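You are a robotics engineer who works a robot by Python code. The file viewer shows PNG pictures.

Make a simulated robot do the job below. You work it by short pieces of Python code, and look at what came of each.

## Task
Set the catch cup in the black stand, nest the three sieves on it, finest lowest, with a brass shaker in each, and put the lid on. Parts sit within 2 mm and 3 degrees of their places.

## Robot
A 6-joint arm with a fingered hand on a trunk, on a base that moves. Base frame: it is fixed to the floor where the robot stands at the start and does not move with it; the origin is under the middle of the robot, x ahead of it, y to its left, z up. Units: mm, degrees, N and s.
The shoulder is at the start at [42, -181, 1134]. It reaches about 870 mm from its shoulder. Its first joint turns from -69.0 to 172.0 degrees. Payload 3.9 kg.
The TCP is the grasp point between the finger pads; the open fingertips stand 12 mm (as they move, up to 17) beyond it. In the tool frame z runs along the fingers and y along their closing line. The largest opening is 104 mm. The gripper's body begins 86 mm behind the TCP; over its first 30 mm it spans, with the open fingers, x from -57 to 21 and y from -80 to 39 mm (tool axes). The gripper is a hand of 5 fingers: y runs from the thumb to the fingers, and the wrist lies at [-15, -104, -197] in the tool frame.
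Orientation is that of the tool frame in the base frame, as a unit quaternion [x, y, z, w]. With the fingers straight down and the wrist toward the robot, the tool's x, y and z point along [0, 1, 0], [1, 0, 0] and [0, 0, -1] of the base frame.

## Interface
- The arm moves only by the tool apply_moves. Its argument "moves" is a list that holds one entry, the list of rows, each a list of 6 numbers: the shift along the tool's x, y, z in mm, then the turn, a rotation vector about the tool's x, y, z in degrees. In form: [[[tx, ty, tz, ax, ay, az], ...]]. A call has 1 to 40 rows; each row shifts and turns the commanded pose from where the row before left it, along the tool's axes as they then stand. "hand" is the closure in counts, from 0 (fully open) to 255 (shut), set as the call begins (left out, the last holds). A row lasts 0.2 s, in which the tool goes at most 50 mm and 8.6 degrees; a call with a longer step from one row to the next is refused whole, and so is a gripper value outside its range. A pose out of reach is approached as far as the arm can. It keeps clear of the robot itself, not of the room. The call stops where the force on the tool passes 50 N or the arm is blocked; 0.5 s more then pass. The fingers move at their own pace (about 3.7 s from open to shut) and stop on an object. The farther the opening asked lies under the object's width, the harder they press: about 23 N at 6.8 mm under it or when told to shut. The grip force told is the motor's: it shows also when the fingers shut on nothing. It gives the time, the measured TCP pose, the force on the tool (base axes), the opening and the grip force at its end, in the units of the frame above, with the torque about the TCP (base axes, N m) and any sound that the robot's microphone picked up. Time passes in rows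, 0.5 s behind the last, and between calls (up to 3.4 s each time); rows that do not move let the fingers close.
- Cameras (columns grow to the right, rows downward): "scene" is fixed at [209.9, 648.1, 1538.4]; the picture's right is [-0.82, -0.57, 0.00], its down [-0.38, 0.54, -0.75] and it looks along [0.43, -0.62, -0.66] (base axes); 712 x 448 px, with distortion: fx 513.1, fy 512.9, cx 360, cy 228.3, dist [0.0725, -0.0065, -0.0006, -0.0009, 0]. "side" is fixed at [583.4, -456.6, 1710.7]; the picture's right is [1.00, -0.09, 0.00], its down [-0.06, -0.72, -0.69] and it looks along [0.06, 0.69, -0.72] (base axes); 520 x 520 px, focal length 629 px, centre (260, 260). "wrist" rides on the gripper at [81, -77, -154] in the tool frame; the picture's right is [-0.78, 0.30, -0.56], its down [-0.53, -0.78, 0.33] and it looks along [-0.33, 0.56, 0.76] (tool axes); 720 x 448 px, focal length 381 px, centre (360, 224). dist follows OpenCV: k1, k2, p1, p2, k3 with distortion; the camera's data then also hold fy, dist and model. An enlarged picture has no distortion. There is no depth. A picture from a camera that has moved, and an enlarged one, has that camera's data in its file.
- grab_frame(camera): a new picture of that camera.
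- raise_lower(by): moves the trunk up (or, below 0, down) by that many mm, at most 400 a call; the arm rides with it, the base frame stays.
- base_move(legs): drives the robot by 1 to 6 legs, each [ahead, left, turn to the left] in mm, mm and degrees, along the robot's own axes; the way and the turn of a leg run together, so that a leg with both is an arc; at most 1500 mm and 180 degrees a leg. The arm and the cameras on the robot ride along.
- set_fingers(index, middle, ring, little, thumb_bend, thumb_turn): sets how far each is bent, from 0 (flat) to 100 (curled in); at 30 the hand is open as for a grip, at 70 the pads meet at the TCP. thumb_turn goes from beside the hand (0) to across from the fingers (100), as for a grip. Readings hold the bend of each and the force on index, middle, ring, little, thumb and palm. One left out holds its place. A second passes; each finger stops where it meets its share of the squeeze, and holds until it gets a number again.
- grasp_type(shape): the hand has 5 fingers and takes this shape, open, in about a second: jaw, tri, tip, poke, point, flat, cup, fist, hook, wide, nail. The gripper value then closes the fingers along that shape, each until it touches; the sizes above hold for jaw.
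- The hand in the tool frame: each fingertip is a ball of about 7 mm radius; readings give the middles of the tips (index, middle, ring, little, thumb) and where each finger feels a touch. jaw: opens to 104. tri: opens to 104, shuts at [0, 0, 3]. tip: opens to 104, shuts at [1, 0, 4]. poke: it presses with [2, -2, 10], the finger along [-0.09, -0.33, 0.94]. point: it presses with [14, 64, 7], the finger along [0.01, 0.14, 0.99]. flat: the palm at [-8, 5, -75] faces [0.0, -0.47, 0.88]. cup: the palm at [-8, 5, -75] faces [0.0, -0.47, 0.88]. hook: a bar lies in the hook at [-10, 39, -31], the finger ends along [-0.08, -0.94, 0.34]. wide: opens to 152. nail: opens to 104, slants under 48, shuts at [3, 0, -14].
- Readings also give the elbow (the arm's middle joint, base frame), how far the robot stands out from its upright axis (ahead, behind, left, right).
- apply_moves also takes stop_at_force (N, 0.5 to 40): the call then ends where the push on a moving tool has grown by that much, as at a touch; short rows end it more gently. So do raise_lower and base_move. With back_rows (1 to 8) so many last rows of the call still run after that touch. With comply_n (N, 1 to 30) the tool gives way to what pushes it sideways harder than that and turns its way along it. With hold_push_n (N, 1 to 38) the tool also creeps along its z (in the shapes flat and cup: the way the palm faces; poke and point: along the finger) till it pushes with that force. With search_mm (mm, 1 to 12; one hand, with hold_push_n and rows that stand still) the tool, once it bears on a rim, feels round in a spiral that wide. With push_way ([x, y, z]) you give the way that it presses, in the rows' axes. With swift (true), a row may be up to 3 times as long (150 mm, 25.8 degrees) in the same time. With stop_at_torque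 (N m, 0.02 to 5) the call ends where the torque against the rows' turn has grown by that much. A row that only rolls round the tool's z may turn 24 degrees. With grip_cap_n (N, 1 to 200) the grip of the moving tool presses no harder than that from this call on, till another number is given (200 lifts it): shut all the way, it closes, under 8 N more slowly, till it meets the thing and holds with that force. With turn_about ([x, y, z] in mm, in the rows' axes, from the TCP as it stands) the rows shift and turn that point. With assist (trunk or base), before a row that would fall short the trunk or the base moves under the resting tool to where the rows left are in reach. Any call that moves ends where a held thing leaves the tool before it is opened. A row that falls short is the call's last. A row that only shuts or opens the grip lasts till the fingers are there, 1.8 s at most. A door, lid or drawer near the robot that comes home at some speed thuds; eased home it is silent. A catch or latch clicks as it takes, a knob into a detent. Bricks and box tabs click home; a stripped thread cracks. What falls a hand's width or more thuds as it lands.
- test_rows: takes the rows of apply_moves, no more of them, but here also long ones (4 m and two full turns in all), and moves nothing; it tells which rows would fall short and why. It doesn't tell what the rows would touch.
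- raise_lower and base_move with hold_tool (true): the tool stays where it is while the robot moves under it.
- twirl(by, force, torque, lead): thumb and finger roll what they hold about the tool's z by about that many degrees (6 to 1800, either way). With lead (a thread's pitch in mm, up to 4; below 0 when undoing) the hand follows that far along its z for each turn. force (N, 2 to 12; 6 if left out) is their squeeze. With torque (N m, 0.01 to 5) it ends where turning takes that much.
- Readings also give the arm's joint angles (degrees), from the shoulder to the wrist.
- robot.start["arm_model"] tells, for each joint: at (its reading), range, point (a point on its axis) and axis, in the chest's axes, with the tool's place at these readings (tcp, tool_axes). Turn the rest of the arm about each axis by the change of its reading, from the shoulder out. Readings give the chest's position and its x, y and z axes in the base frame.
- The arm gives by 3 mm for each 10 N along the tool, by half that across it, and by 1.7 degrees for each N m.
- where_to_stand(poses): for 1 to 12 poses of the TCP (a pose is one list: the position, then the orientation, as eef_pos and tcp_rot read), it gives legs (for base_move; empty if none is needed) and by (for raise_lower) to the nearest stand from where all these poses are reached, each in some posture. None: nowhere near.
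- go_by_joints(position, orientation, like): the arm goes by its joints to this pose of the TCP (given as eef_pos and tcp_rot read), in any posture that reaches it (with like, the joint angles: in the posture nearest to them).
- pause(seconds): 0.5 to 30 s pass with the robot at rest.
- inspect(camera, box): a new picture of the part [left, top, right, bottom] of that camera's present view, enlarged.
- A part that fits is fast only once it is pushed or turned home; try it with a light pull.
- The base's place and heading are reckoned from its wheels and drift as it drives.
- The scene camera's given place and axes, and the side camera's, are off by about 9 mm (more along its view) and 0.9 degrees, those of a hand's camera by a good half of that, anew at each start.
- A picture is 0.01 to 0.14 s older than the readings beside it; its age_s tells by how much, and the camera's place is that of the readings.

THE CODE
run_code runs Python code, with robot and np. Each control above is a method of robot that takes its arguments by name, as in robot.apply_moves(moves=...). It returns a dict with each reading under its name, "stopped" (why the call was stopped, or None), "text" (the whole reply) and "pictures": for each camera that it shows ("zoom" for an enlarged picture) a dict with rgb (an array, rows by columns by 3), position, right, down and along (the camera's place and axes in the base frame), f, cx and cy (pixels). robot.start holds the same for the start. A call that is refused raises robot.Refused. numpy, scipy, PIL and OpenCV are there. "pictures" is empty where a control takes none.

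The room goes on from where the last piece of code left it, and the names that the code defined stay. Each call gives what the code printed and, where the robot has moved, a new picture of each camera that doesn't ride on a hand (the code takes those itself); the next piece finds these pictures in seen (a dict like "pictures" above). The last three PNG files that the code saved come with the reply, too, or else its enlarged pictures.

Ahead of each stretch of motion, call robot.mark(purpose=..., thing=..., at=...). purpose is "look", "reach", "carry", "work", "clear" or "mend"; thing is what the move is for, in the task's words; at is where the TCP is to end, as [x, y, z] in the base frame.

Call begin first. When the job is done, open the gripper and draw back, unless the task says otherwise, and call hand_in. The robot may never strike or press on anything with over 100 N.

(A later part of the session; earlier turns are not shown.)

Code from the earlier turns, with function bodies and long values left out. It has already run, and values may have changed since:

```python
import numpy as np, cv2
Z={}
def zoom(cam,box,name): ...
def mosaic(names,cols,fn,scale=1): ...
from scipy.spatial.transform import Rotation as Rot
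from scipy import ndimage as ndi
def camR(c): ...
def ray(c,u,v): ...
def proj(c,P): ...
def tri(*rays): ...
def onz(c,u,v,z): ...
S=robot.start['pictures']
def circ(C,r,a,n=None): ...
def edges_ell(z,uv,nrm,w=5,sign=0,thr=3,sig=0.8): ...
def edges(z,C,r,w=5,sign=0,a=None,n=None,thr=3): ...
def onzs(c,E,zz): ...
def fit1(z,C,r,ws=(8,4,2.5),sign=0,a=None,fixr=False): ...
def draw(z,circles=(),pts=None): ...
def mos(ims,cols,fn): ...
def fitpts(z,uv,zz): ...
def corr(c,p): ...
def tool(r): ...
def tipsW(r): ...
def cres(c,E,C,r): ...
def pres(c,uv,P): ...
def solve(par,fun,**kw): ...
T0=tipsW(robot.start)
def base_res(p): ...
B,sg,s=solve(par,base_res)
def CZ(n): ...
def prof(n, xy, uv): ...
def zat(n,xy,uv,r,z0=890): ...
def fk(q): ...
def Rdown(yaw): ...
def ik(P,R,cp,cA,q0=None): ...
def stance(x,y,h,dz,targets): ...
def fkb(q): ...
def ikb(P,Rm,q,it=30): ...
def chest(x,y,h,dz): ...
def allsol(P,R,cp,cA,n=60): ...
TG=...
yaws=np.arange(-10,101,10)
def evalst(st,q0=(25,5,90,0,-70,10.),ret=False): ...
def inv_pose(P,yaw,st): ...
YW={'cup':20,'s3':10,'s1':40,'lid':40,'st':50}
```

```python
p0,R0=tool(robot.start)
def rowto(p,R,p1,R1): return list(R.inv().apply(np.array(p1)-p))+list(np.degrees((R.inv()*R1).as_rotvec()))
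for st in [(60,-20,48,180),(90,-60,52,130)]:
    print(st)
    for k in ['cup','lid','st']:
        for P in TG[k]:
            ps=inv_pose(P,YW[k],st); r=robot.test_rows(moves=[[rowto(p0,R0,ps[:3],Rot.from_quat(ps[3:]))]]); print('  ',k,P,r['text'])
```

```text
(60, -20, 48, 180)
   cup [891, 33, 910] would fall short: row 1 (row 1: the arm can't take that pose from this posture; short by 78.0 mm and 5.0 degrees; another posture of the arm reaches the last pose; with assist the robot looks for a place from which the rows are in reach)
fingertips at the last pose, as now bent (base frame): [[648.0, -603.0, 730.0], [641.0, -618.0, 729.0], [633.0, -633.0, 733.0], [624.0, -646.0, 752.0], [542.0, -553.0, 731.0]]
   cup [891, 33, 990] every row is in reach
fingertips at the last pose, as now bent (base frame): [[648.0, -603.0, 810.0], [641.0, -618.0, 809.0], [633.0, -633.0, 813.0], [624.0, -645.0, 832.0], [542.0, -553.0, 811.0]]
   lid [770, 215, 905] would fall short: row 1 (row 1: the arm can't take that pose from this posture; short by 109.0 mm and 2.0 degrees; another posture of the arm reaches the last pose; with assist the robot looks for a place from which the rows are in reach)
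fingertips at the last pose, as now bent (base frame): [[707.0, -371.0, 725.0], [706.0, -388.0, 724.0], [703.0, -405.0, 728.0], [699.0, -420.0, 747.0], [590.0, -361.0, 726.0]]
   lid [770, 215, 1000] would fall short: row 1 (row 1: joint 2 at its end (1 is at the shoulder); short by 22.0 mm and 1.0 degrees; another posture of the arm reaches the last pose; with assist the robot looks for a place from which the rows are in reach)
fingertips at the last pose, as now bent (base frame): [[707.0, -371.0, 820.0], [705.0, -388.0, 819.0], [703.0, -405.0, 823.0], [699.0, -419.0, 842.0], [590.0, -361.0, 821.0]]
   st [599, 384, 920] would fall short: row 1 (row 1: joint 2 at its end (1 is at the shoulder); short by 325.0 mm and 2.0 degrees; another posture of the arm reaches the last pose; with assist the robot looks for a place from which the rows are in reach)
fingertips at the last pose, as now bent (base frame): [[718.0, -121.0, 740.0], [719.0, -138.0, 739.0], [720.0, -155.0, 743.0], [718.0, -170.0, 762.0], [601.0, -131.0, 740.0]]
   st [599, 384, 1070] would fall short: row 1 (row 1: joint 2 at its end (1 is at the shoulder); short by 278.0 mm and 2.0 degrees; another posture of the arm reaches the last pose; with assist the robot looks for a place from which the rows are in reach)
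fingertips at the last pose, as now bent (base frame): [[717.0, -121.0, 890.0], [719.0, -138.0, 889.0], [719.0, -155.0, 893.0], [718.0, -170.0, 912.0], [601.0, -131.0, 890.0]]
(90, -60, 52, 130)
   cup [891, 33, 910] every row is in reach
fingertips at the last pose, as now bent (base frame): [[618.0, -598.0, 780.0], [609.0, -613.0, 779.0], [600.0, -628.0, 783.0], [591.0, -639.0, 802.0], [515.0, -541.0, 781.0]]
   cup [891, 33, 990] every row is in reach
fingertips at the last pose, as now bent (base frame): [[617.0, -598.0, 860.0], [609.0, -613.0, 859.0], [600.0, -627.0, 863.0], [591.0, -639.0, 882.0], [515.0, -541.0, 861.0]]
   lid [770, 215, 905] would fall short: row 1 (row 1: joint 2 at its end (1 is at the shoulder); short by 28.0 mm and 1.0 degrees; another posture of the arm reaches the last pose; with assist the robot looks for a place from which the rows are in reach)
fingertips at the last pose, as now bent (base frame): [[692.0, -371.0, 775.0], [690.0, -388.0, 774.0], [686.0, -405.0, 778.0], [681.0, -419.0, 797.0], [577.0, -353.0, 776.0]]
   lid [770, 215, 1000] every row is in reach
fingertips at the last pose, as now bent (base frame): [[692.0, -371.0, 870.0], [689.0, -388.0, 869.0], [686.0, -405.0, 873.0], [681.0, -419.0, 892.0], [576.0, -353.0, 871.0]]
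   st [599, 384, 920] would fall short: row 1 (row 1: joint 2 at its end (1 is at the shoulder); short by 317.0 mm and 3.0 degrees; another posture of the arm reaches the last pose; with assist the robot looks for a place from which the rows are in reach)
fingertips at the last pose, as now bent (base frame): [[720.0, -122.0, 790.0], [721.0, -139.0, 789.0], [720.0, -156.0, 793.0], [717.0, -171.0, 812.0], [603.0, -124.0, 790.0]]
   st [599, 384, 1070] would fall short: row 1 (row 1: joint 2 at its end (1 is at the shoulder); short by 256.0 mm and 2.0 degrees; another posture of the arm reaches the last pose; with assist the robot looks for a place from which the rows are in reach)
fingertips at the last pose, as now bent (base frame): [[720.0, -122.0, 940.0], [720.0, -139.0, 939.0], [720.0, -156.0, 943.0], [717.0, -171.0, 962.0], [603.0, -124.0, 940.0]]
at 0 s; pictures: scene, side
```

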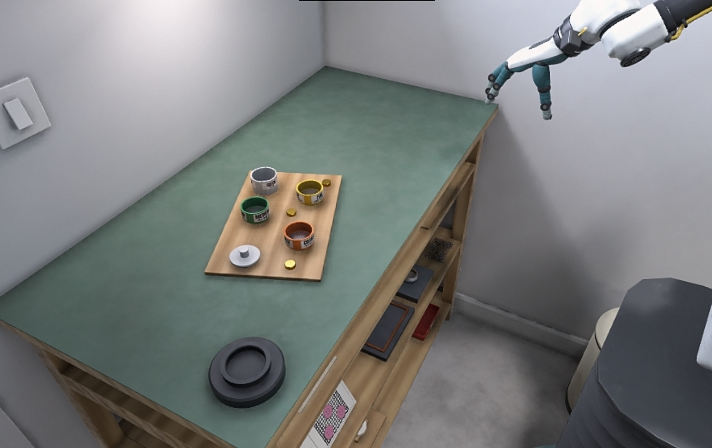

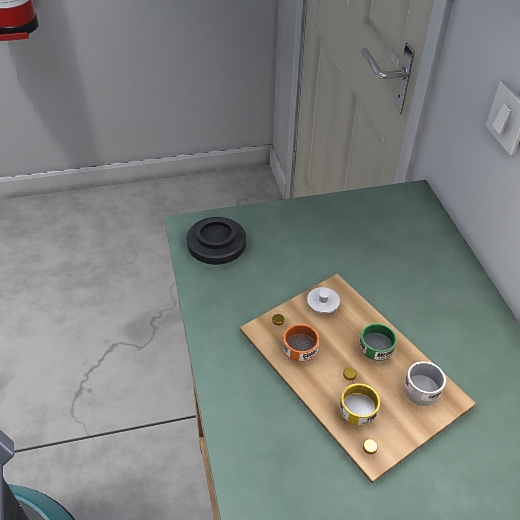

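```python
print('bin foot',onz(corr(S['scene'],B['sc']),570,408,0))
LOG=[]
def show(r,full=False):
    global last; last=r; LOG.append({k:v for k,v in r.items() if k!='pictures'})
    p,R=tool(r); M=R.as_matrix()
    if full: print(r['text']); return r
    print('t',r['time_s'],'stop',r['stopped'],'pos',p,'yaw %.1f'%np.degrees(np.arctan2(M[1,1],M[0,1])),'ztilt',np.round(np.degrees(M[:2,2]),2).tolist(),'F',r['contact_force'],'open',r['opening'],'gf',r['gripper_force'],'ff',r['finger forces'],'q',r['joint angles'], {k:r[k] for k in r if 'sound' in k or 'mean' in k})
    return r
robot.mark(purpose='reach',thing='catch cup',at=[891,33,912])
show(robot.raise_lower(by=160),True)
show(robot.base_move(legs=[[43,-85,51]]),True)
```

```text
bin foot [ 171.4 -476.9    0. ]
time_s: 2.5
eef_pos: [470.1, -286.7, 1263.7]
tcp_rot: [0.707, 0.707, 0.028, 0.029]
contact_force: [0.7, 0.2, 0.2]
wrist_torque: [-0.03, -0.02, 0.01]
opening: 103.8
gripper_force: 0.0
shape: jaw
bend: [30.0, 30.0, 30.0, 30.0, 30.0, 97.0]
finger forces: [0.0, 0.0, 0.0, 0.0, 0.0, 0.1]
fingertips: [[6.0, 58.6, 2.6], [-12.2, 59.0, 3.6], [-28.5, 59.3, 0.8], [-43.3, 56.3, -18.6], [0.2, -58.9, 1.8]]
joint angles: [-4.0, 147.6, 0.0, 128.7, 90.7, -22.0, 64.3]
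elbow: [62.3, -359.1, 1577.4]
trunk travel left (down, up): [-403.0, 54.0]
robot x, y, heading: [1.6, -3.9, -0.1]
stands out: [543.0, 284.0, 284.0, 438.0]
chest position: [-27.7, -4.7, 1299.7]
chest axes: [[1.0, 0.0001, -0.0091], [0.0, 1.0, 0.0033], [0.0091, -0.0033, 1.0]]
the hand was carried 18.0 mm aside
time_s: 5.7
eef_pos: [591.4, 123.0, 1265.9]
tcp_rot: [0.34, 0.939, 0.038, 0.015]
contact_force: [0.1, 0.4, 0.1]
wrist_torque: [-0.01, -0.02, 0.0]
opening: 103.8
gripper_force: 0.1
shape: jaw
bend: [30.0, 30.0, 30.0, 30.0, 30.0, 97.0]
finger forces: [0.0, 0.0, 0.0, 0.0, 0.1, 0.0]
fingertips: [[6.0, 58.6, 2.6], [-12.2, 59.0, 3.6], [-28.5, 59.3, 0.8], [-43.3, 56.3, -18.6], [0.2, -58.9, 1.8]]
joint angles: [-3.9, 147.6, 0.0, 128.6, 91.0, -22.0, 64.1]
elbow: [388.2, -237.3, 1579.5]
trunk travel left (down, up): [-404.0, 54.0]
robot x, y, heading: [74.9, -57.2, 50.4]
stands out: [543.0, 301.0, 288.0, 438.0]
chest position: [56.0, -77.0, 1300.1]
chest axes: [[0.6406, 0.7678, -0.0091], [-0.7679, 0.6406, 0.0032], [0.0083, 0.0049, 1.0]]
at 6 s; pictures: scene, side
```

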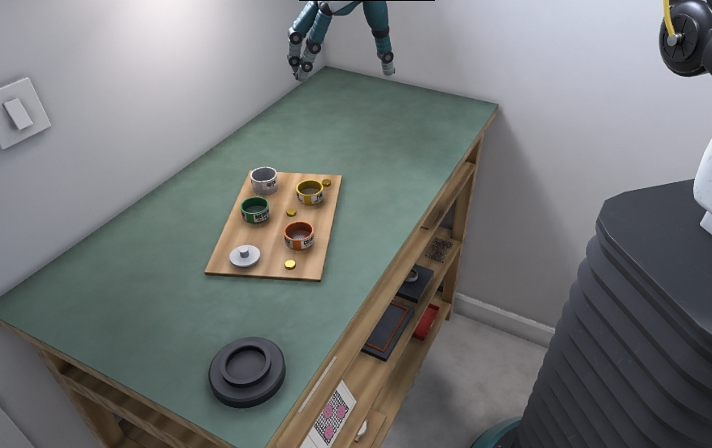

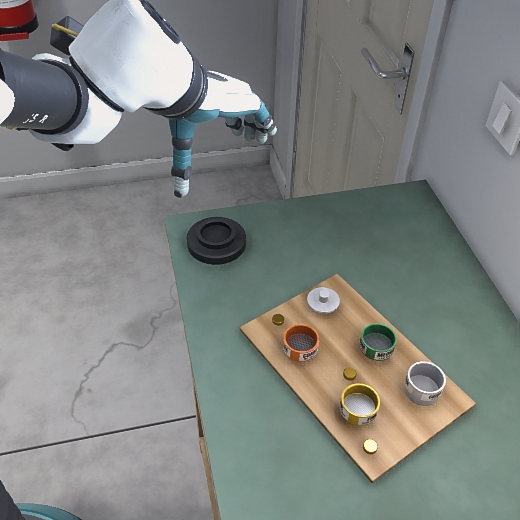

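```python
def chk(P,yaw,q0=(25,5,90,0,-70,10.)):
    cp=np.array(last['chest position']);cA=Rot.from_matrix(np.array(last['chest axes'])).as_matrix()
    q,err,sv,dt,el=ikb((cA@(np.array(P)-cp))[None],(cA@Rdown(yaw).as_matrix())[None],np.array([q0],float),40)
    return q[0],round(err[0],1),round(sv[0],2),cp+cA.T@el[0]
for k in TG:
    for P in TG[k]: print(k,P,YW[k],*chk(P,YW[k]))
for y in (0,10,30): print(y,*chk(TG['cup'][0],y))
CN={'sd':'side','sc':'scene','wr':'wrist'}
def zoomat(cm,P,half_mm,name):
    if cm=='wr': c=robot.grab_frame(camera='wrist')['pictures']['wrist']
    else: c=S[CN[cm]]
    H,W=c['rgb'].shape[:2]
    cc=corr(c,B[cm]); u,v=proj(cc,P)[0]; d=(np.array(P)-cc['position'])@cc['along']
    h=min(half_mm*c['f']/d,H/2); w=h*W/H
    u=np.clip(u,w,W-w); v=np.clip(v,h,H-h)
    z=zoom(CN[cm],[int(round(u-w)),int(round(v-h)),int(round(u+w)),int(round(v+h))],name); z['rd']=LOG[-1]; return z
T1=tipsW(last); ims=[]
for cm in ['sd','sc']:
    for i in (0,4):
        z=zoomat(cm,T1[i],28,f'{cm}_t1_{i}'); im=z['rgb'].copy()
        for j in range(5):
            uv=proj(corr(z,B[cm]),T1[j])[0]; cv2.circle(im,(int(uv[0]),int(uv[1])),2,(255,0,0),-1)
        ims.append(im)
mos(ims,2,'m1.png')
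Z['wr_1']=robot.grab_frame(camera='wrist')['pictures']['wrist']; mosaic(['wr_1'],1,'m2.png')
```

```text
cup [891, 33, 910] 20 [ 49.2  30.1  36.5  14.4 -52.5   8.1] 0.0 0.14 [ 495.1  -87.4 1134.1]
cup [891, 33, 990] 20 [ 49.   32.8  50.7  15.4 -66.6  10.1] 0.0 0.22 [ 501.2 -101.3 1139. ]
s3 [792, -53, 890] 10 [  8.8  42.   84.8  18.2 -65.2  41. ] 0.0 0.33 [ 428.9 -253.1 1061.5]
s3 [792, -53, 980] 10 [  9.9  51.5  95.4  26.5 -75.9  44.8] 0.0 0.23 [ 456.5 -278.8 1102.1]
s1 [690, 184, 890] 40 [ 26.2  10.8  81.1   4.8 -70.4   8.5] 0.0 0.45 [ 372.7  -72.2 1021. ]
s1 [690, 184, 1000] 40 [ 33.1  12.6  91.7   6.4 -87.8   8.7] 0.0 0.44 [ 400.2  -54.5 1044.8]
lid [770, 215, 905] 40 [ 44.3  12.7  53.2   7.5 -60.8   2.8] 0.0 0.27 [ 430.5  -19.9 1088.8]
lid [770, 215, 1000] 40 [ 48.   14.   64.5   7.9 -75.6   3.5] 0.0 0.33 [ 443.4  -15.5 1105.9]
st [599, 384, 920] 50 [ 45.6 -11.1  53.7 -12.5 -62.5   7.6] 0.0 0.31 [ 329.3   72.3 1092.8]
st [599, 384, 1070] 50 [ 54.7 -12.4  65.7 -12.  -83.5   5.2] 0.0 0.37 [ 342.3   98.8 1136.4]
0 [ 51.   26.4  32.2  -4.  -54.2  35.3] 0.0 0.14 [ 489.   -65.3 1135.4]
10 [ 49.2  28.2  35.9   5.1 -53.3  22.1] 0.0 0.15 [ 490.5  -78.4 1130.8]
30 [ 51.4  31.7  33.3  23.8 -52.   -7.5] 0.0 0.11 [ 502.9  -90.5 1146.5]
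at 6 s; pictures: sc_t1_4.png, m1.png, m2.png
```

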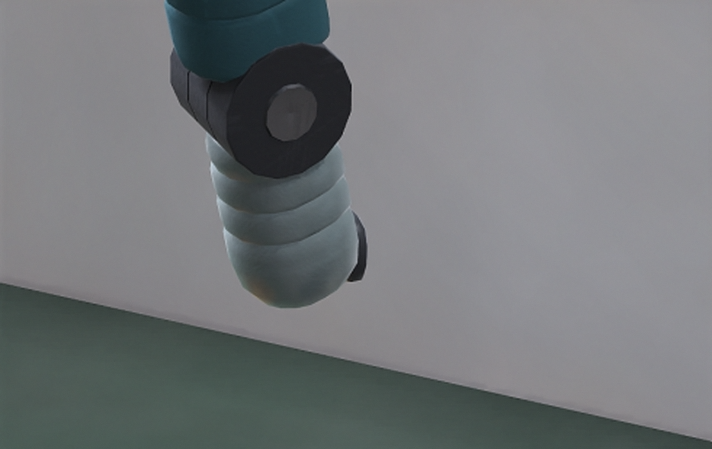

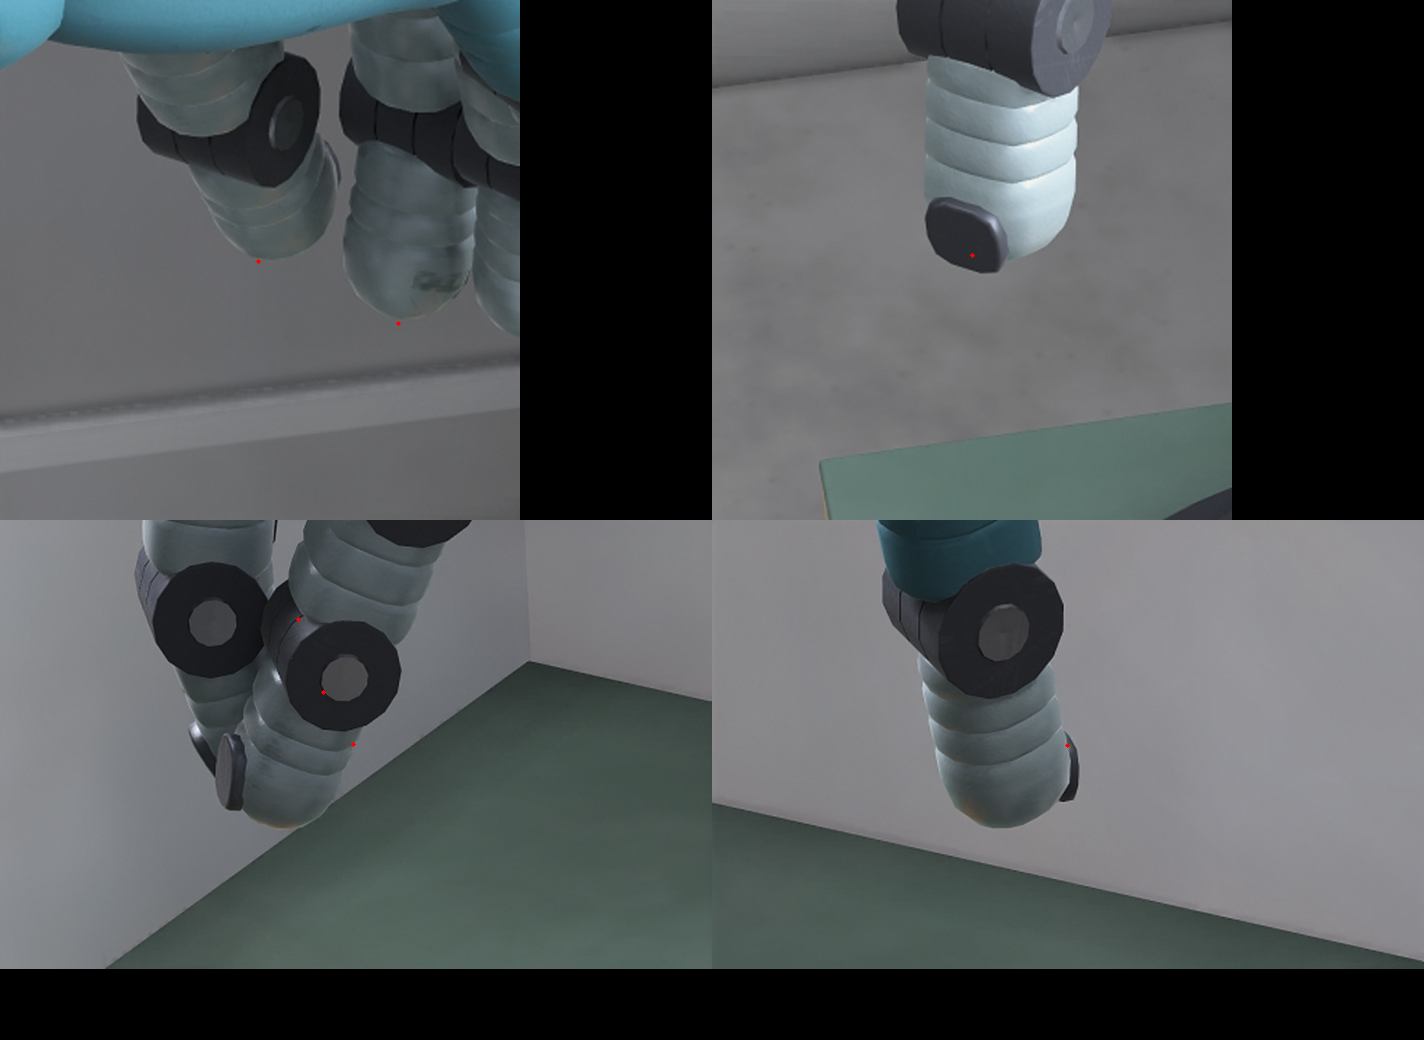

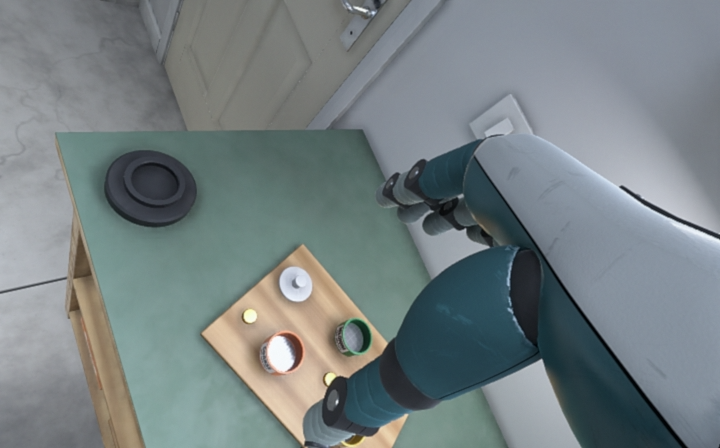

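```python
def objC(k,p=None):
    p=B if p is None else p
    zz,rr={'cup':('zcup','r'),'stand':('zst','rst')}.get(k,('zsh','rsh') if k[0]=='s' else ('zs','r'))
    return np.array([*p[k],p[zz]]),p[rr]
ims=[]
for k,hm in [('stand',50),('coarse',42),('med',42),('s1',22)]:
    C,r=objC(k); z=zoomat('wr',C,hm,'wr_1'+k); ims.append(draw(corr(z,B['wr']),[(C,r)]))
for i in (0,4):
    z=zoomat('wr',T1[i],18,f'wr_t1_{i}'); im=z['rgb'].copy()
    for j in range(5):
        uv=proj(corr(z,B['wr']),T1[j])[0]; cv2.circle(im,(int(uv[0]),int(uv[1])),2,(255,0,0),-1)
    ims.append(im)
import os
def zoom(cam,box,name):
    r=robot.inspect(camera=cam,box=box); z=r['pictures']['zoom']; Z[name]=z; return z
mos(ims[:2],2,'m1.png');mos(ims[2:4],2,'m2.png');mos(ims[4:],2,'m3.png')
```

```text
at 6 s; pictures: m1.png, m2.png, m3.png
```

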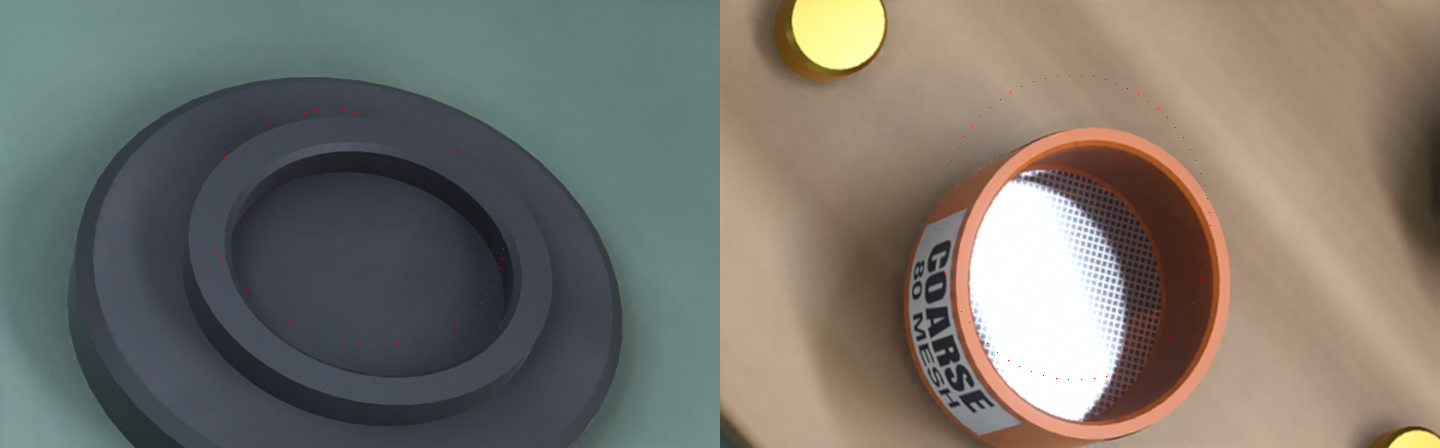

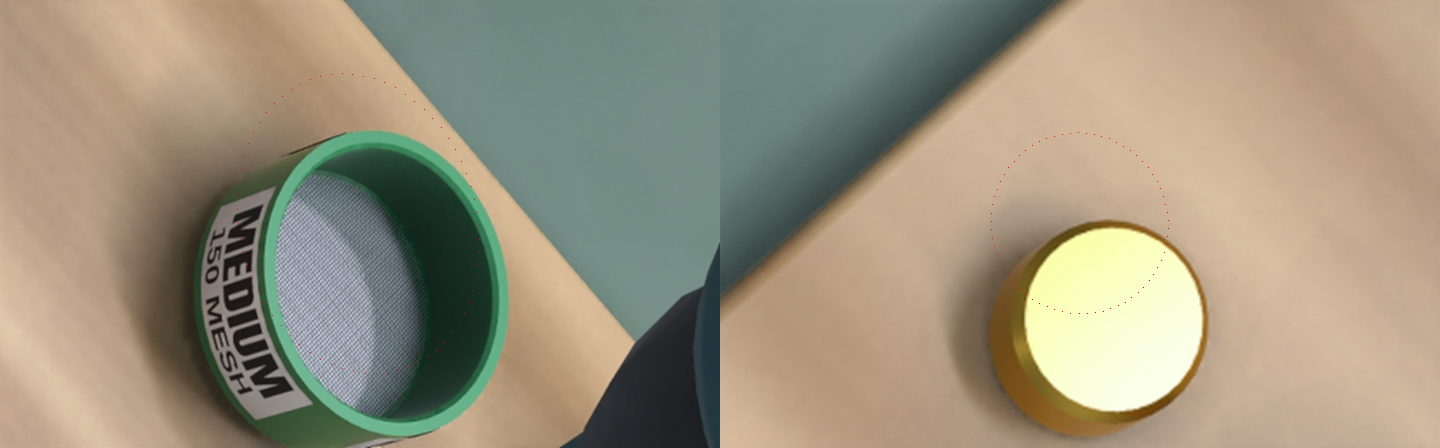

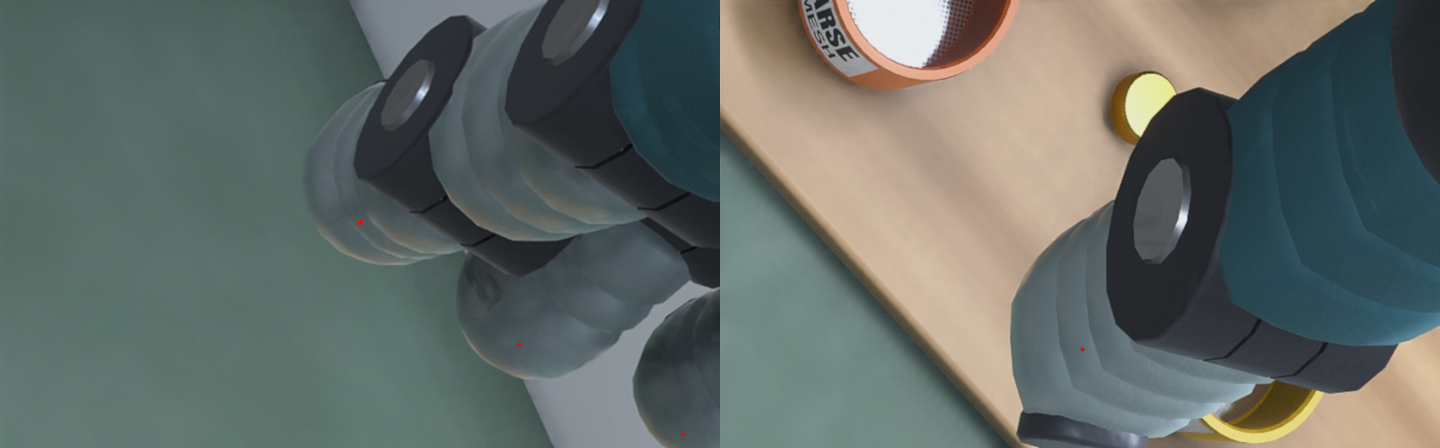

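```python
def coarse_shift(z,C,r,rng_=14,step=0.5,a=None):
    if a is None: a=np.linspace(0,2*np.pi,72,endpoint=False)
    im=z['rgb'].astype(float); H,W=im.shape[:2]
    gx=np.stack([ndi.gaussian_filter(im[...,k],2,order=(0,1)) for k in range(3)],-1); gy=np.stack([ndi.gaussian_filter(im[...,k],2,order=(1,0)) for k in range(3)],-1)
    uv=proj(z,circ(C,r,a)); t=proj(z,circ(C,r,a+0.01))-uv; t/=np.linalg.norm(t,axis=1)[:,None]; nr=np.stack([t[:,1],-t[:,0]],1)
    best=(-1,None)
    for dx in np.arange(-rng_,rng_+.01,step):
        for dy in np.arange(-rng_,rng_+.01,step):
            q=proj(z,circ(np.array(C)+[dx,dy,0],r,a)).astype(int); ok=(q[:,0]>=0)&(q[:,0]<W)&(q[:,1]>=0)&(q[:,1]<H); q=q[ok]
            g=np.linalg.norm(gx[q[:,1],q[:,0]]*nr[ok,:1]+gy[q[:,1],q[:,0]]*nr[ok,1:],axis=1); s_=np.sqrt(g).sum()
            if s_>best[0]: best=(s_,np.array(C)+[dx,dy,0])
    return best[1]
COBS=[]; POBS=[]
def addc(name,k,uv=None,rng_=3,step=0.25,ws=(6,4,2.5),a=None):
    z=corr(Z[name],B[name[:2]]); C,r=objC(k)
    if uv is None: C=coarse_shift(z,C,r,rng_,step,a)
    else: C,r=fitpts(z,uv,C[2])
    C,r,E,n,sdv=fit1(z,C,r,ws=ws,a=a); print(name,k,C,round(r,2),n,round(sdv,2)); 
    global COBS; COBS=[o for o in COBS if o[:2]!=(name,k)]+[(name,k,E)]
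    return draw(z,[(C,r)],E)
ims=[addc('wr_1stand','stand',[(225,240),(350,142),(521,280),(390,377)],ws=(3,2.5,2)),addc('wr_1coarse','coarse',[(232,290),(372,127),(510,280),(370,439)]),addc('wr_1med','med',[(256,270),(365,131),(509,300),(400,436)]),addc('wr_1s1','s1',[(305,320),(392,227),(483,320),(394,411)])]
for n,uv,j in [('sd_t1_0',(272,197),0),('sd_t1_0',(405,257),1),('sd_t1_4',(288,195),4),('sc_t1_0',(287,256),0),('sc_t1_4',(289,249),4),('wr_t1_0',(388,180),0),('wr_t1_0',(535,300),1),('wr_t1_4',(395,335),4)]: POBS.append((n,uv,T1[j],1.0))
def all_res(p):
    out=base_res(p)[:-3]
    D=Rot.from_euler('z',p['dr'][2],degrees=True); dt=np.array([p['dr'][0],p['dr'][1],0]); out.append(p['dr']/np.array([4,4,0.7]))
    out.append(pres(corr(Z['sc_c3'],p['sc']),(278,187),D.apply(T0[0])+dt)/1.5); out.append(pres(corr(Z['sc_hand'],p['sc']),(381,384),D.apply(T0[4])+dt)/1.5)
    for n,k,E in COBS:
        C,r=objC(k,p); out.append(cres(corr(Z[n],p[n[:2]]),E,C,r)/2.5)
    for n,uv,P,sg_ in POBS: out.append(pres(corr(Z[n],p[n[:2]]),uv,P)/sg_)
    return out
def bundle():
    global B
    B.setdefault('dr',np.zeros(3)); B,sg,s=solve(B,all_res)
    for k in B: print(k,np.round(B[k],2).tolist(),np.round(sg[k],2).tolist())
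    print('cost',s.cost)
    for n,k,E in COBS: print(n,k,'%.2f'%np.sqrt((cres(CZ(n),E,*objC(k))**2).mean()),end='; ')
    print()
    for n,uv,P,sg_ in POBS: print(n,pres(CZ(n),uv,P),end='; ')
    print()
bundle(); mos(ims,2,'m1.png')
```

```text
wr_1stand stand [601.1 375.5 912.5] 29.63 70 0.04
wr_1coarse coarse [719.5 113.4 920.2] 27.8 90 0.04
wr_1med med [842.  103.5 920.2] 27.81 90 0.07
wr_1s1 s1 [691.6 173.8 898.3] 9.09 90 0.02
sd [-6.84, 7.22, -5.17, 0.06, -1.53, -0.22] [2.29, 1.51, 4.28, 0.09, 0.15, 0.15]
sc [5.0, -14.08, -2.52, -0.54, 0.06, -0.15] [2.34, 1.49, 4.01, 0.06, 0.16, 0.13]
wr [-2.75, 3.45, 4.49, 0.05, 0.35, -0.04] [0.84, 0.96, 1.29, 0.17, 0.14, 0.16]
cup [887.94, 20.1] [2.08, 1.33]
fine [784.3, -4.65] [1.53, 1.2]
med [837.01, 102.48] [1.72, 1.12]
coarse [716.05, 112.33] [1.06, 0.87]
s1 [688.55, 172.2] [0.94, 0.9]
s2 [784.33, 56.84] [1.48, 1.05]
s3 [788.08, -64.68] [1.65, 1.44]
stand [598.67, 372.43] [1.04, 1.65]
zcup 926.67 2.23
zs 920.64 2.25
zsh 898.75 2.39
zst 912.87 2.38
r 27.49 0.16
rsh 9.03 0.06
rst 29.39 0.18
tab [551.34, 1097.38, -697.59, 389.14, 6.88, 885.8] [1.8, 8.33, 18.82, 7.99, 0.25, 8.72]
dr [-1.66, -1.99, -0.75] [2.63, 3.26, 0.38]
cost 24.08444875812504
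wr_1stand stand 0.12; wr_1coarse coarse 0.07; wr_1med med 0.09; wr_1s1 s1 0.07; 
sd_t1_0 [-0.4 -0.2 -0.3]; sd_t1_0 [ 0.4 -0.3 -0.3]; sd_t1_4 [-0.5  0.2  0.3]; sc_t1_0 [0.4 0.1 0.5]; sc_t1_4 [-0.4 -0.3  0.1]; wr_t1_0 [-0.  -0.2 -0.2]; wr_t1_0 [ 0.6 -0.9  0.4]; wr_t1_4 [-0.5  0.9 -0.4];
at 6 s; pictures: m1.png
```

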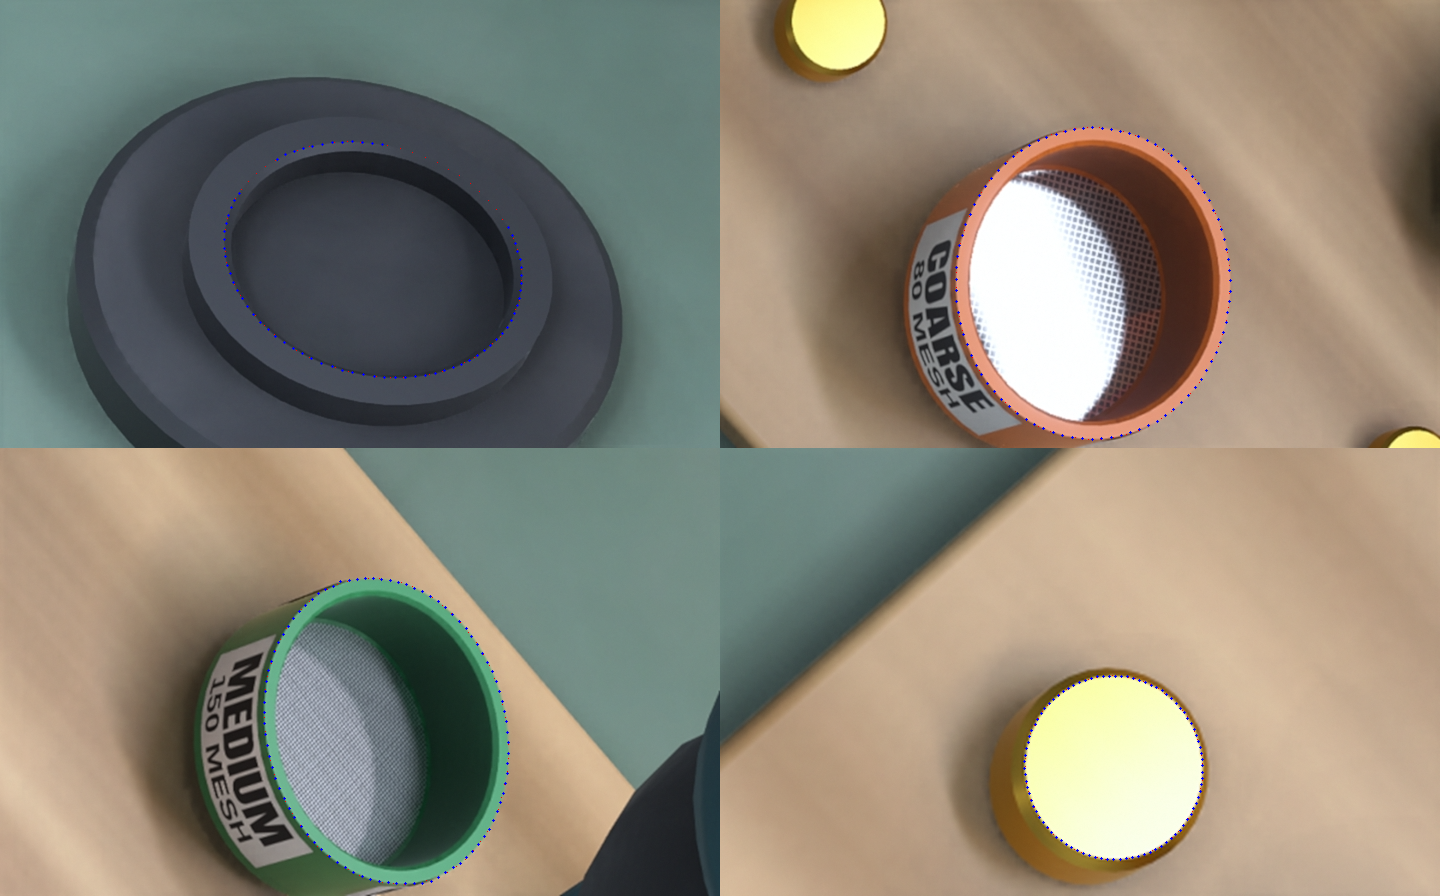

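```python
robot.mark(purpose='reach',thing='catch cup',at=[888,21,915])
r=show(robot.grasp_type(shape='tri')); print(r['fingertips'],r['bend'])
P=np.array([888,21,1000.]); q=chk(P,15)[0]; print(q)
r=show(robot.go_by_joints(position=P.tolist(),orientation=Rdown(15).as_quat().tolist(),like=[q[0],q[1],0,*q[2:]]),True)
Z['wr_2']=robot.grab_frame(camera='wrist')['pictures']['wrist']; mosaic(['wr_2'],1,'m2.png')
```

```text
t 6.5 stop None pos [ 590.9  123.1 1266. ] yaw 50.2 ztilt [3.1, 3.51] F [-0.1, -0.5, 0.2] open 102.1 gf 0.1 ff [0.1, 0.0, 0.0, 0.0, 0.1, 0.0] q [-3.9, 147.6, 0.0, 128.7, 91.0, -22.0, 64.2] {}
[[8.8, 57.7, 3.0], [-8.4, 59.5, 4.0], [-24.5, -8.1, -50.5], [-35.7, -9.3, -54.1], [0.2, -58.9, 1.8]] [31.0, 30.0, 92.0, 92.0, 30.0, 97.0]
[ 46.9  33.7  55.   13.3 -69.7  16.3]
time_s: 12.3
eef_pos: [887.4, 21.2, 1000.3]
tcp_rot: [0.608, 0.794, 0.0, 0.0]
contact_force: [0.2, -0.3, -0.2]
wrist_torque: [0.03, -0.01, 0.01]
opening: 102.1
gripper_force: 0.1
shape: tri
bend: [31.0, 30.0, 95.0, 96.0, 30.0, 97.0]
finger forces: [0.1, 0.0, 0.0, 0.0, 0.0, 0.0]
fingertips: [[8.8, 57.7, 3.0], [-8.4, 59.5, 4.0], [-24.8, -7.3, -55.2], [-35.9, -8.3, -61.6], [-0.4, -59.5, 1.8]]
joint angles: [45.4, 34.1, 0.0, 58.2, 13.7, -71.2, 17.2]
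elbow: [498.5, -116.0, 1127.6]
trunk travel left (down, up): [-404.0, 54.0]
robot x, y, heading: [74.9, -57.2, 50.4]
stands out: [644.0, 301.0, 288.0, 643.0]
chest position: [58.4, -75.8, 1301.1]
chest axes: [[0.6406, 0.7678, -0.01], [-0.7678, 0.6407, 0.0038], [0.0093, 0.0053, 0.9999]]
at 12 s; pictures: scene, side, m2.png
```

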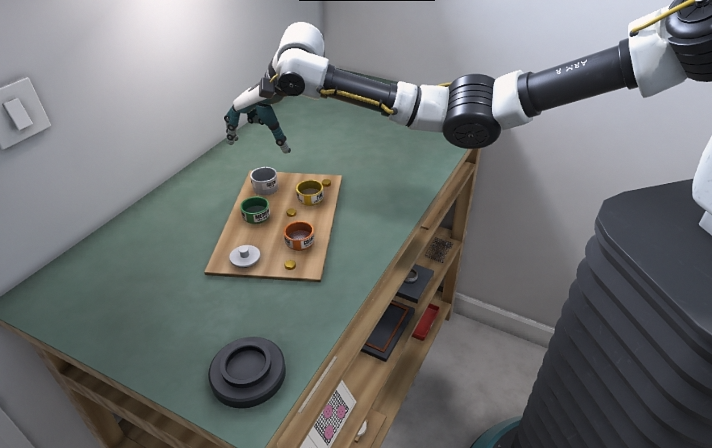

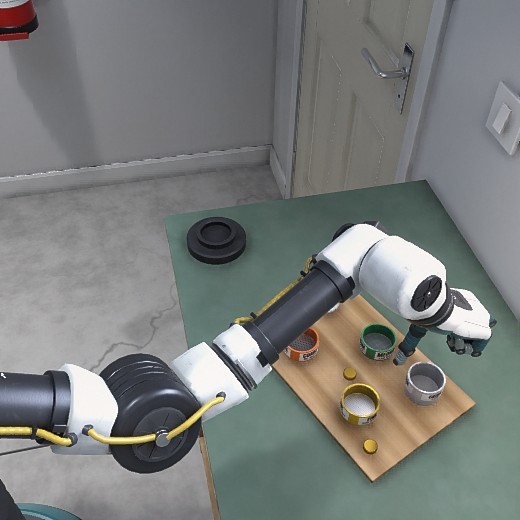

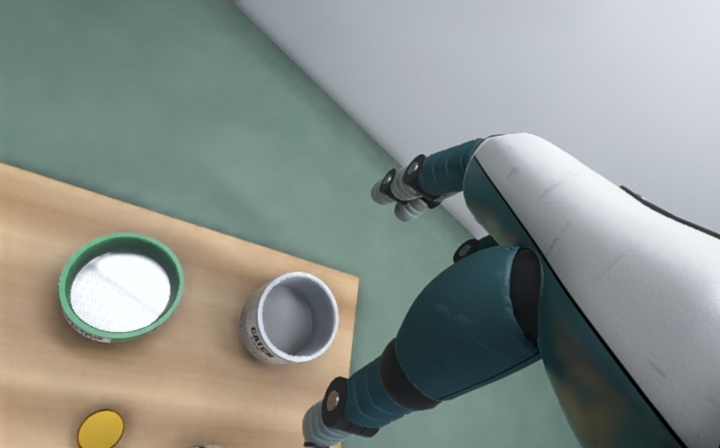

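```python
ims=[]
for k,hm in [('cup',42),('med',42),('s2',18)]:
    C,r=objC(k); z=zoomat('wr',C,hm,'wr_2'+k); ims.append(addc('wr_2'+k,k,rng_=5))
T2=tipsW(last); im2=[]
for cm,i in [('sd',4),('sc',0),('sc',4)]:
    z=zoomat(cm,T2[i],28,f'{cm}_t2_{i}')
bundle()
for cm,i in [('sd',4),('sc',0),('sc',4)]:
    z=Z[f'{cm}_t2_{i}']; im=z['rgb'].copy()
    for j in (0,1,4):
        c=corr(z,B[cm]); uv=proj(c,T2[j])[0]; cv2.circle(im,(int(uv[0]),int(uv[1])),int(7.3*c['f']/((T2[j]-c['position'])@c['along'])),(255,0,0),1)
    im2.append(im)
mos(ims,2,'m1.png'); mos(im2,2,'m2.png')
```

```text
wr_2cup cup [886.2  20.7 926.7] 27.5 90 0.03
wr_2med med [835.6 103.3 920.6] 27.5 90 0.03
wr_2s2 s2 [782.6  57.7 898.8] 9.01 69 0.01
sd [-6.91, 7.07, -1.8, 0.03, -1.5, -0.23] [1.86, 1.41, 1.54, 0.09, 0.13, 0.08]
sc [4.6, -14.57, -0.35, -0.54, 0.04, -0.15] [1.71, 1.09, 2.06, 0.06, 0.1, 0.09]
wr [-2.14, 3.43, 5.09, 0.03, 0.45, -0.06] [0.66, 0.65, 0.9, 0.08, 0.09, 0.13]
cup [886.33, 20.94] [0.75, 0.58]
fine [783.15, -3.7] [0.58, 0.52]
med [835.65, 103.01] [0.7, 0.55]
coarse [715.2, 112.84] [0.55, 0.55]
s1 [687.8, 172.49] [0.61, 0.65]
s2 [783.16, 57.57] [0.61, 0.52]
s3 [786.89, -63.48] [0.61, 0.58]
stand [598.28, 371.97] [0.9, 1.08]
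zcup 927.94 1.07
zs 921.93 1.06
zsh 900.15 1.11
zst 914.28 1.16
r 27.37 0.07
rsh 9.0 0.03
rst 29.28 0.09
tab [551.2, 1095.17, -694.45, 388.78, 6.87, 887.05] [1.69, 7.62, 17.85, 7.89, 0.19, 8.3]
dr [-1.44, -1.88, -0.7] [2.46, 3.25, 0.37]
cost 25.38119371947058
wr_1stand stand 0.08; wr_1coarse coarse 0.07; wr_1med med 0.10; wr_1s1 s1 0.07; wr_2cup cup 0.20; wr_2med med 0.15; wr_2s2 s2 0.10; 
sd_t1_0 [-0.1 -0.1 -0.2]; sd_t1_0 [ 0.8 -0.3 -0.3]; sd_t1_4 [-0.5  0.1  0.1]; sc_t1_0 [0.5 0.  0.7]; sc_t1_4 [-0.5 -0.5  0.3]; wr_t1_0 [-0.2 -0.2 -0.3]; wr_t1_0 [ 0.5 -0.9  0.3]; wr_t1_4 [-0.9  0.7 -0.6];
at 12 s; pictures: m1.png, m2.png
```

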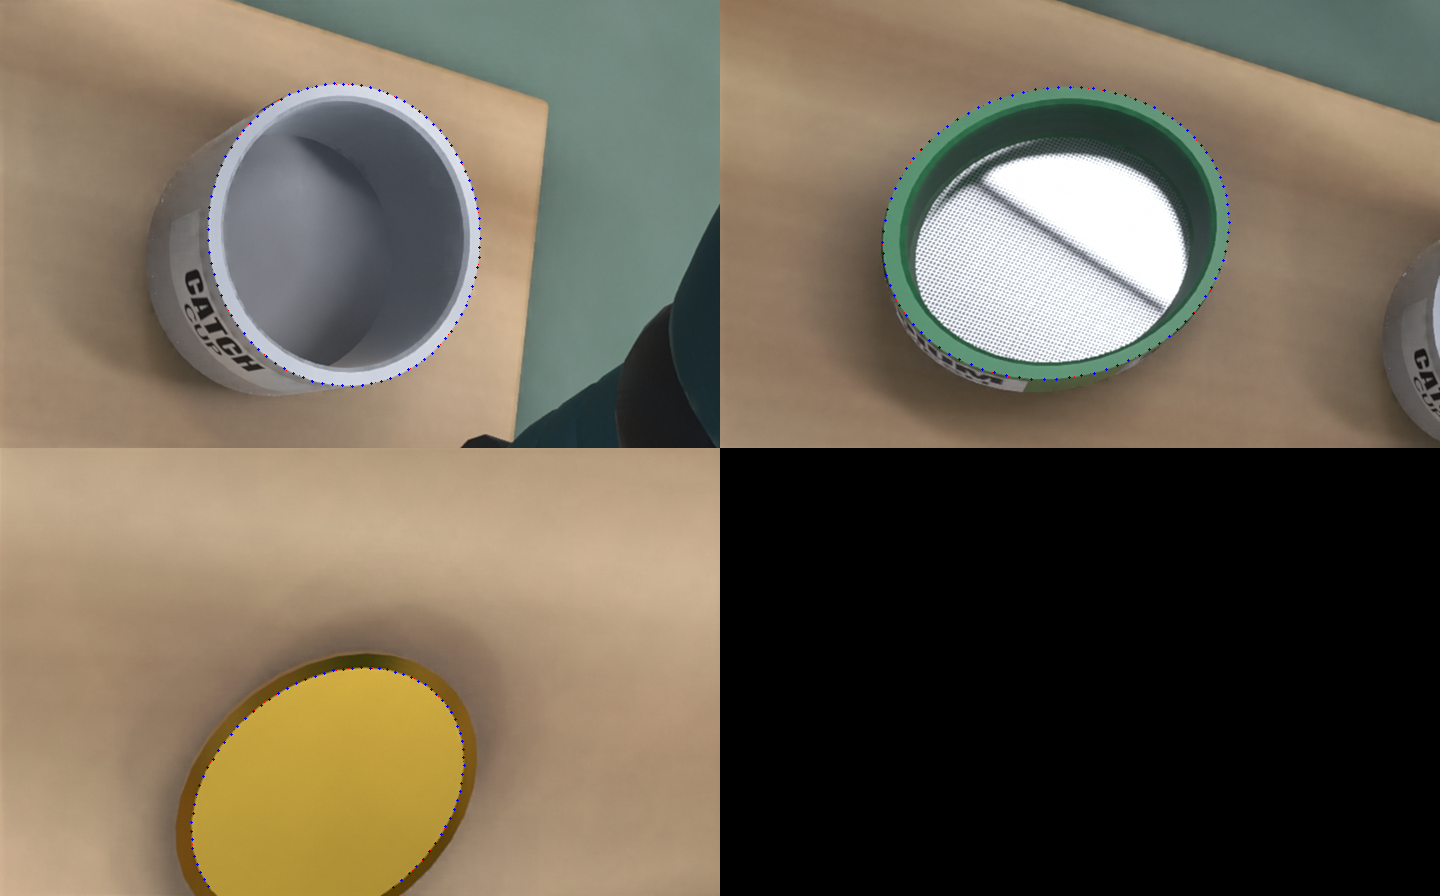

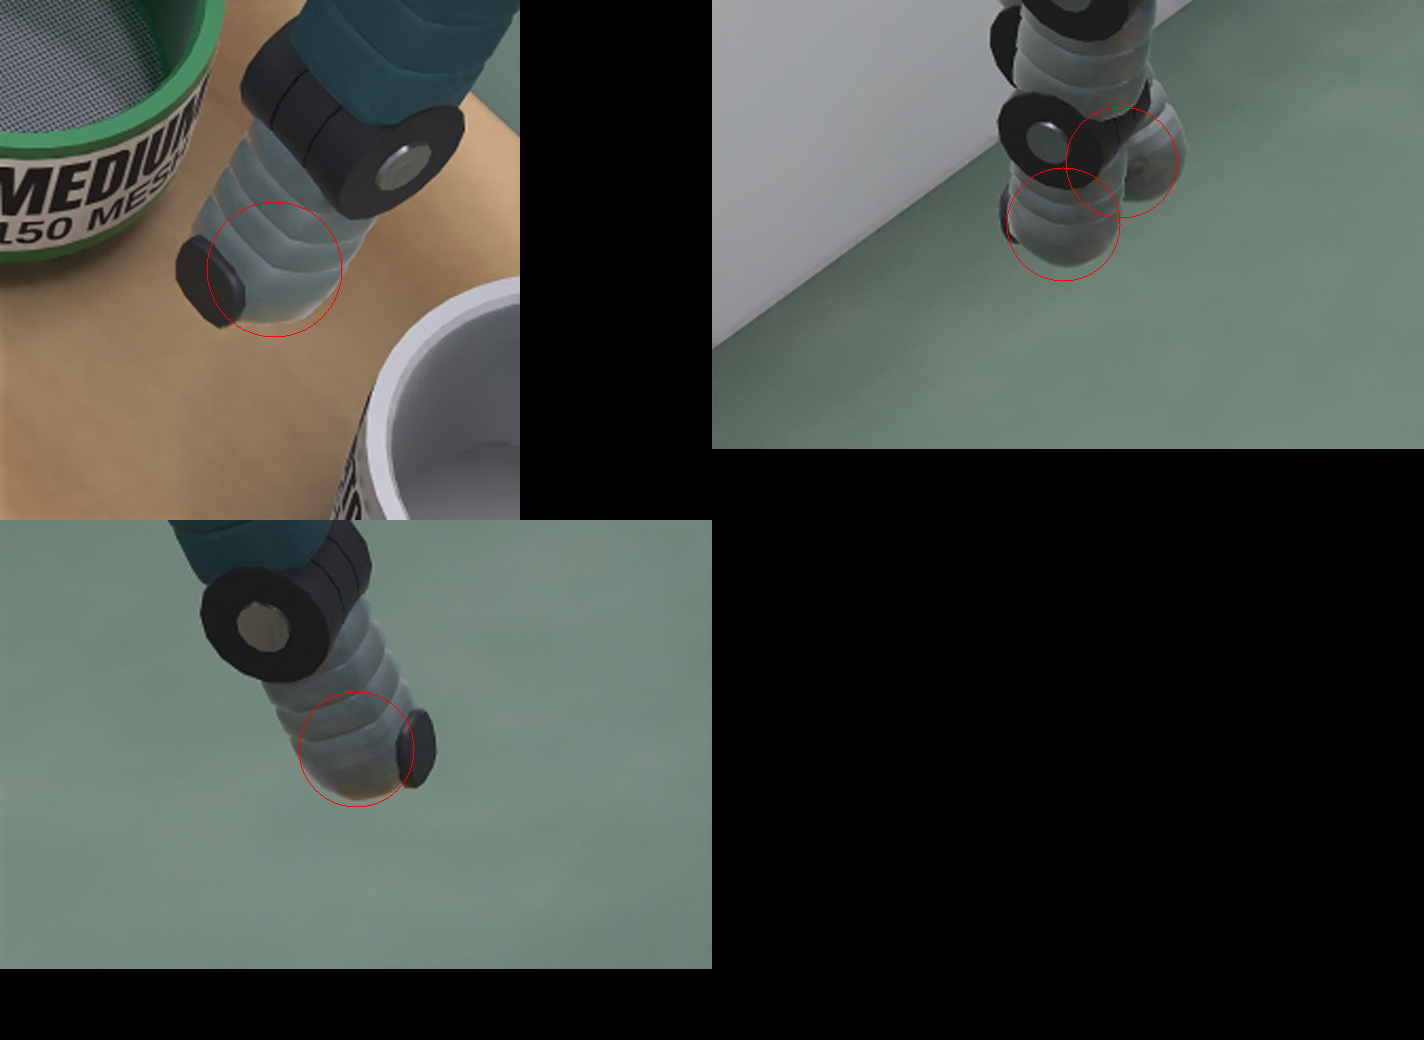

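```python
from scipy.spatial.transform import Slerp
def rows_from(poses,start=None):
    p,R=tool(last) if start is None else start; out=[]
    for p1,R1 in poses:
        out.append([float(x) for x in rowto(p,R,p1,R1)]); p,R=np.array(p1,float),R1
    return out
def path(way,R1=None,v=40,blend=40,nmin=2,start=None,rot=(0,1)):
    p,R=tool(last) if start is None else start; R1=R if R1 is None else R1
    W=[p]+[np.array(w,float) for w in way]; pts=[W[0]]
    for i in range(1,len(W)-1):
        a,b,c=W[i-1],W[i],W[i+1]; la,lc=np.linalg.norm(b-a),np.linalg.norm(c-b)
        A=b+(a-b)/la*min(blend,la*0.5); C=b+(c-b)/lc*min(blend,lc*0.5)
        for t in np.linspace(0,1,12): pts.append((1-t)**2*A+2*t*(1-t)*b+t*t*C)
    pts.append(W[-1]); pts=np.array(pts); s=np.r_[0,np.cumsum(np.linalg.norm(np.diff(pts,axis=0),axis=1))]
    ang=np.degrees((R.inv()*R1).magnitude())/(rot[1]-rot[0])
    n=max(nmin,int(np.ceil(s[-1]/v*1.35)),int(np.ceil(ang/8*1.35)))
    w=np.minimum(1,np.minimum(np.arange(n)+0.7,np.arange(n)[::-1]+0.7)/(0.25*n+0.2)); u=np.cumsum(w)/w.sum()
    sl=Slerp([0,1],Rot.concatenate([R,R1]))
    return [(np.array([np.interp(x*s[-1],s,pts[:,k]) for k in range(3)]),sl(np.clip((x-rot[0])/(rot[1]-rot[0]),0,1))) for x in u]
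def go(way,R1=None,v=40,blend=40,nmin=2,rot=(0,1),test=True,tail=0,**kw):
    rows=rows_from(path(way,R1,v,blend,nmin,rot=rot))+[[0]*6]*tail
    if test:
        t=robot.test_rows(moves=[rows])['text']
        if 'every row is in reach' not in t: raise RuntimeError(t)
    return show(robot.apply_moves(moves=[rows],**kw))
for n,uv,j in [('sd_t2_4',(267,258),4),('sc_t2_0',(354,211),0),('sc_t2_4',(358,222),4)]: POBS.append((n,uv,T2[j],1.0))
bundle()
robot.mark(purpose='reach',thing='catch cup',at=[*map(float,B['cup']),924])
r=go([[*B['cup'],B['zcup']-4]],Rdown(15),v=20,hand=65); print(r['fingertips'])
z=zoomat('wr',objC('cup')[0],55,'wr_3cup'); mos([addc('wr_3cup','cup',rng_=4)],1,'m1.png')
```

```text
sd [-7.19, 7.21, -2.86, 0.05, -1.52, -0.25] [1.82, 1.4, 1.36, 0.09, 0.12, 0.08]
sc [4.39, -13.98, -1.76, -0.52, 0.03, -0.16] [1.68, 1.01, 1.82, 0.05, 0.09, 0.08]
wr [-1.99, 3.26, 5.61, 0.06, 0.5, -0.07] [0.61, 0.57, 0.82, 0.07, 0.08, 0.13]
cup [886.93, 20.82] [0.58, 0.47]
fine [783.5, -3.84] [0.46, 0.44]
med [836.15, 103.08] [0.57, 0.45]
coarse [715.45, 112.95] [0.48, 0.48]
s1 [688.02, 172.73] [0.55, 0.57]
s2 [783.54, 57.55] [0.5, 0.44]
s3 [787.23, -63.74] [0.5, 0.48]
stand [598.39, 372.65] [0.87, 0.94]
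zcup 926.71 0.75
zs 920.71 0.75
zsh 898.88 0.79
zst 913.01 0.85
r 27.43 0.06
rsh 9.02 0.03
rst 29.34 0.08
tab [551.15, 1096.51, -696.22, 390.09, 6.86, 885.39] [1.68, 7.53, 17.76, 7.82, 0.18, 8.22]
dr [-2.26, -1.34, -0.69] [2.39, 3.23, 0.37]
cost 26.96633974402273
wr_1stand stand 0.11; wr_1coarse coarse 0.06; wr_1med med 0.11; wr_1s1 s1 0.06; wr_2cup cup 0.17; wr_2med med 0.11; wr_2s2 s2 0.17; 
sd_t1_0 [-0.1 -0.  -0.1]; sd_t1_0 [ 0.7 -0.2 -0.2]; sd_t1_4 [-0.4  0.2  0.3]; sc_t1_0 [ 0.5 -0.2  1.1]; sc_t1_4 [-0.4 -0.6  0.7]; wr_t1_0 [-0.1 -0.3 -0.3]; wr_t1_0 [ 0.6 -1.   0.3]; wr_t1_4 [-1.   0.4 -0.6]; sd_t2_4 [ 0.4 -0.6 -0.2]; sc_t2_0 [-0.3  0.5 -0.9]; sc_t2_4 [-0.1  0.1 -0.2]; 
t 14.6 stop None pos [887.7  20.7 922.4] yaw 15.1 ztilt [-0.16, -0.02] F [-0.2, -0.2, 0.2] open 77.3 gf 0.0 ff [0.0, 0.1, 0.0, 0.1, 0.1, 0.1] q [42.8, 31.5, 0.0, 48.8, 12.5, -59.4, 17.1] {}
[[9.2, 45.8, 3.7], [-9.2, 45.6, 3.8], [-24.6, -6.3, -55.0], [-35.9, -7.6, -60.9], [0.6, -47.5, 2.7]]
wr_3cup cup [889.   21.8 926.7] 26.75 16 0.13
at 15 s; pictures: scene, side, m1.png
```

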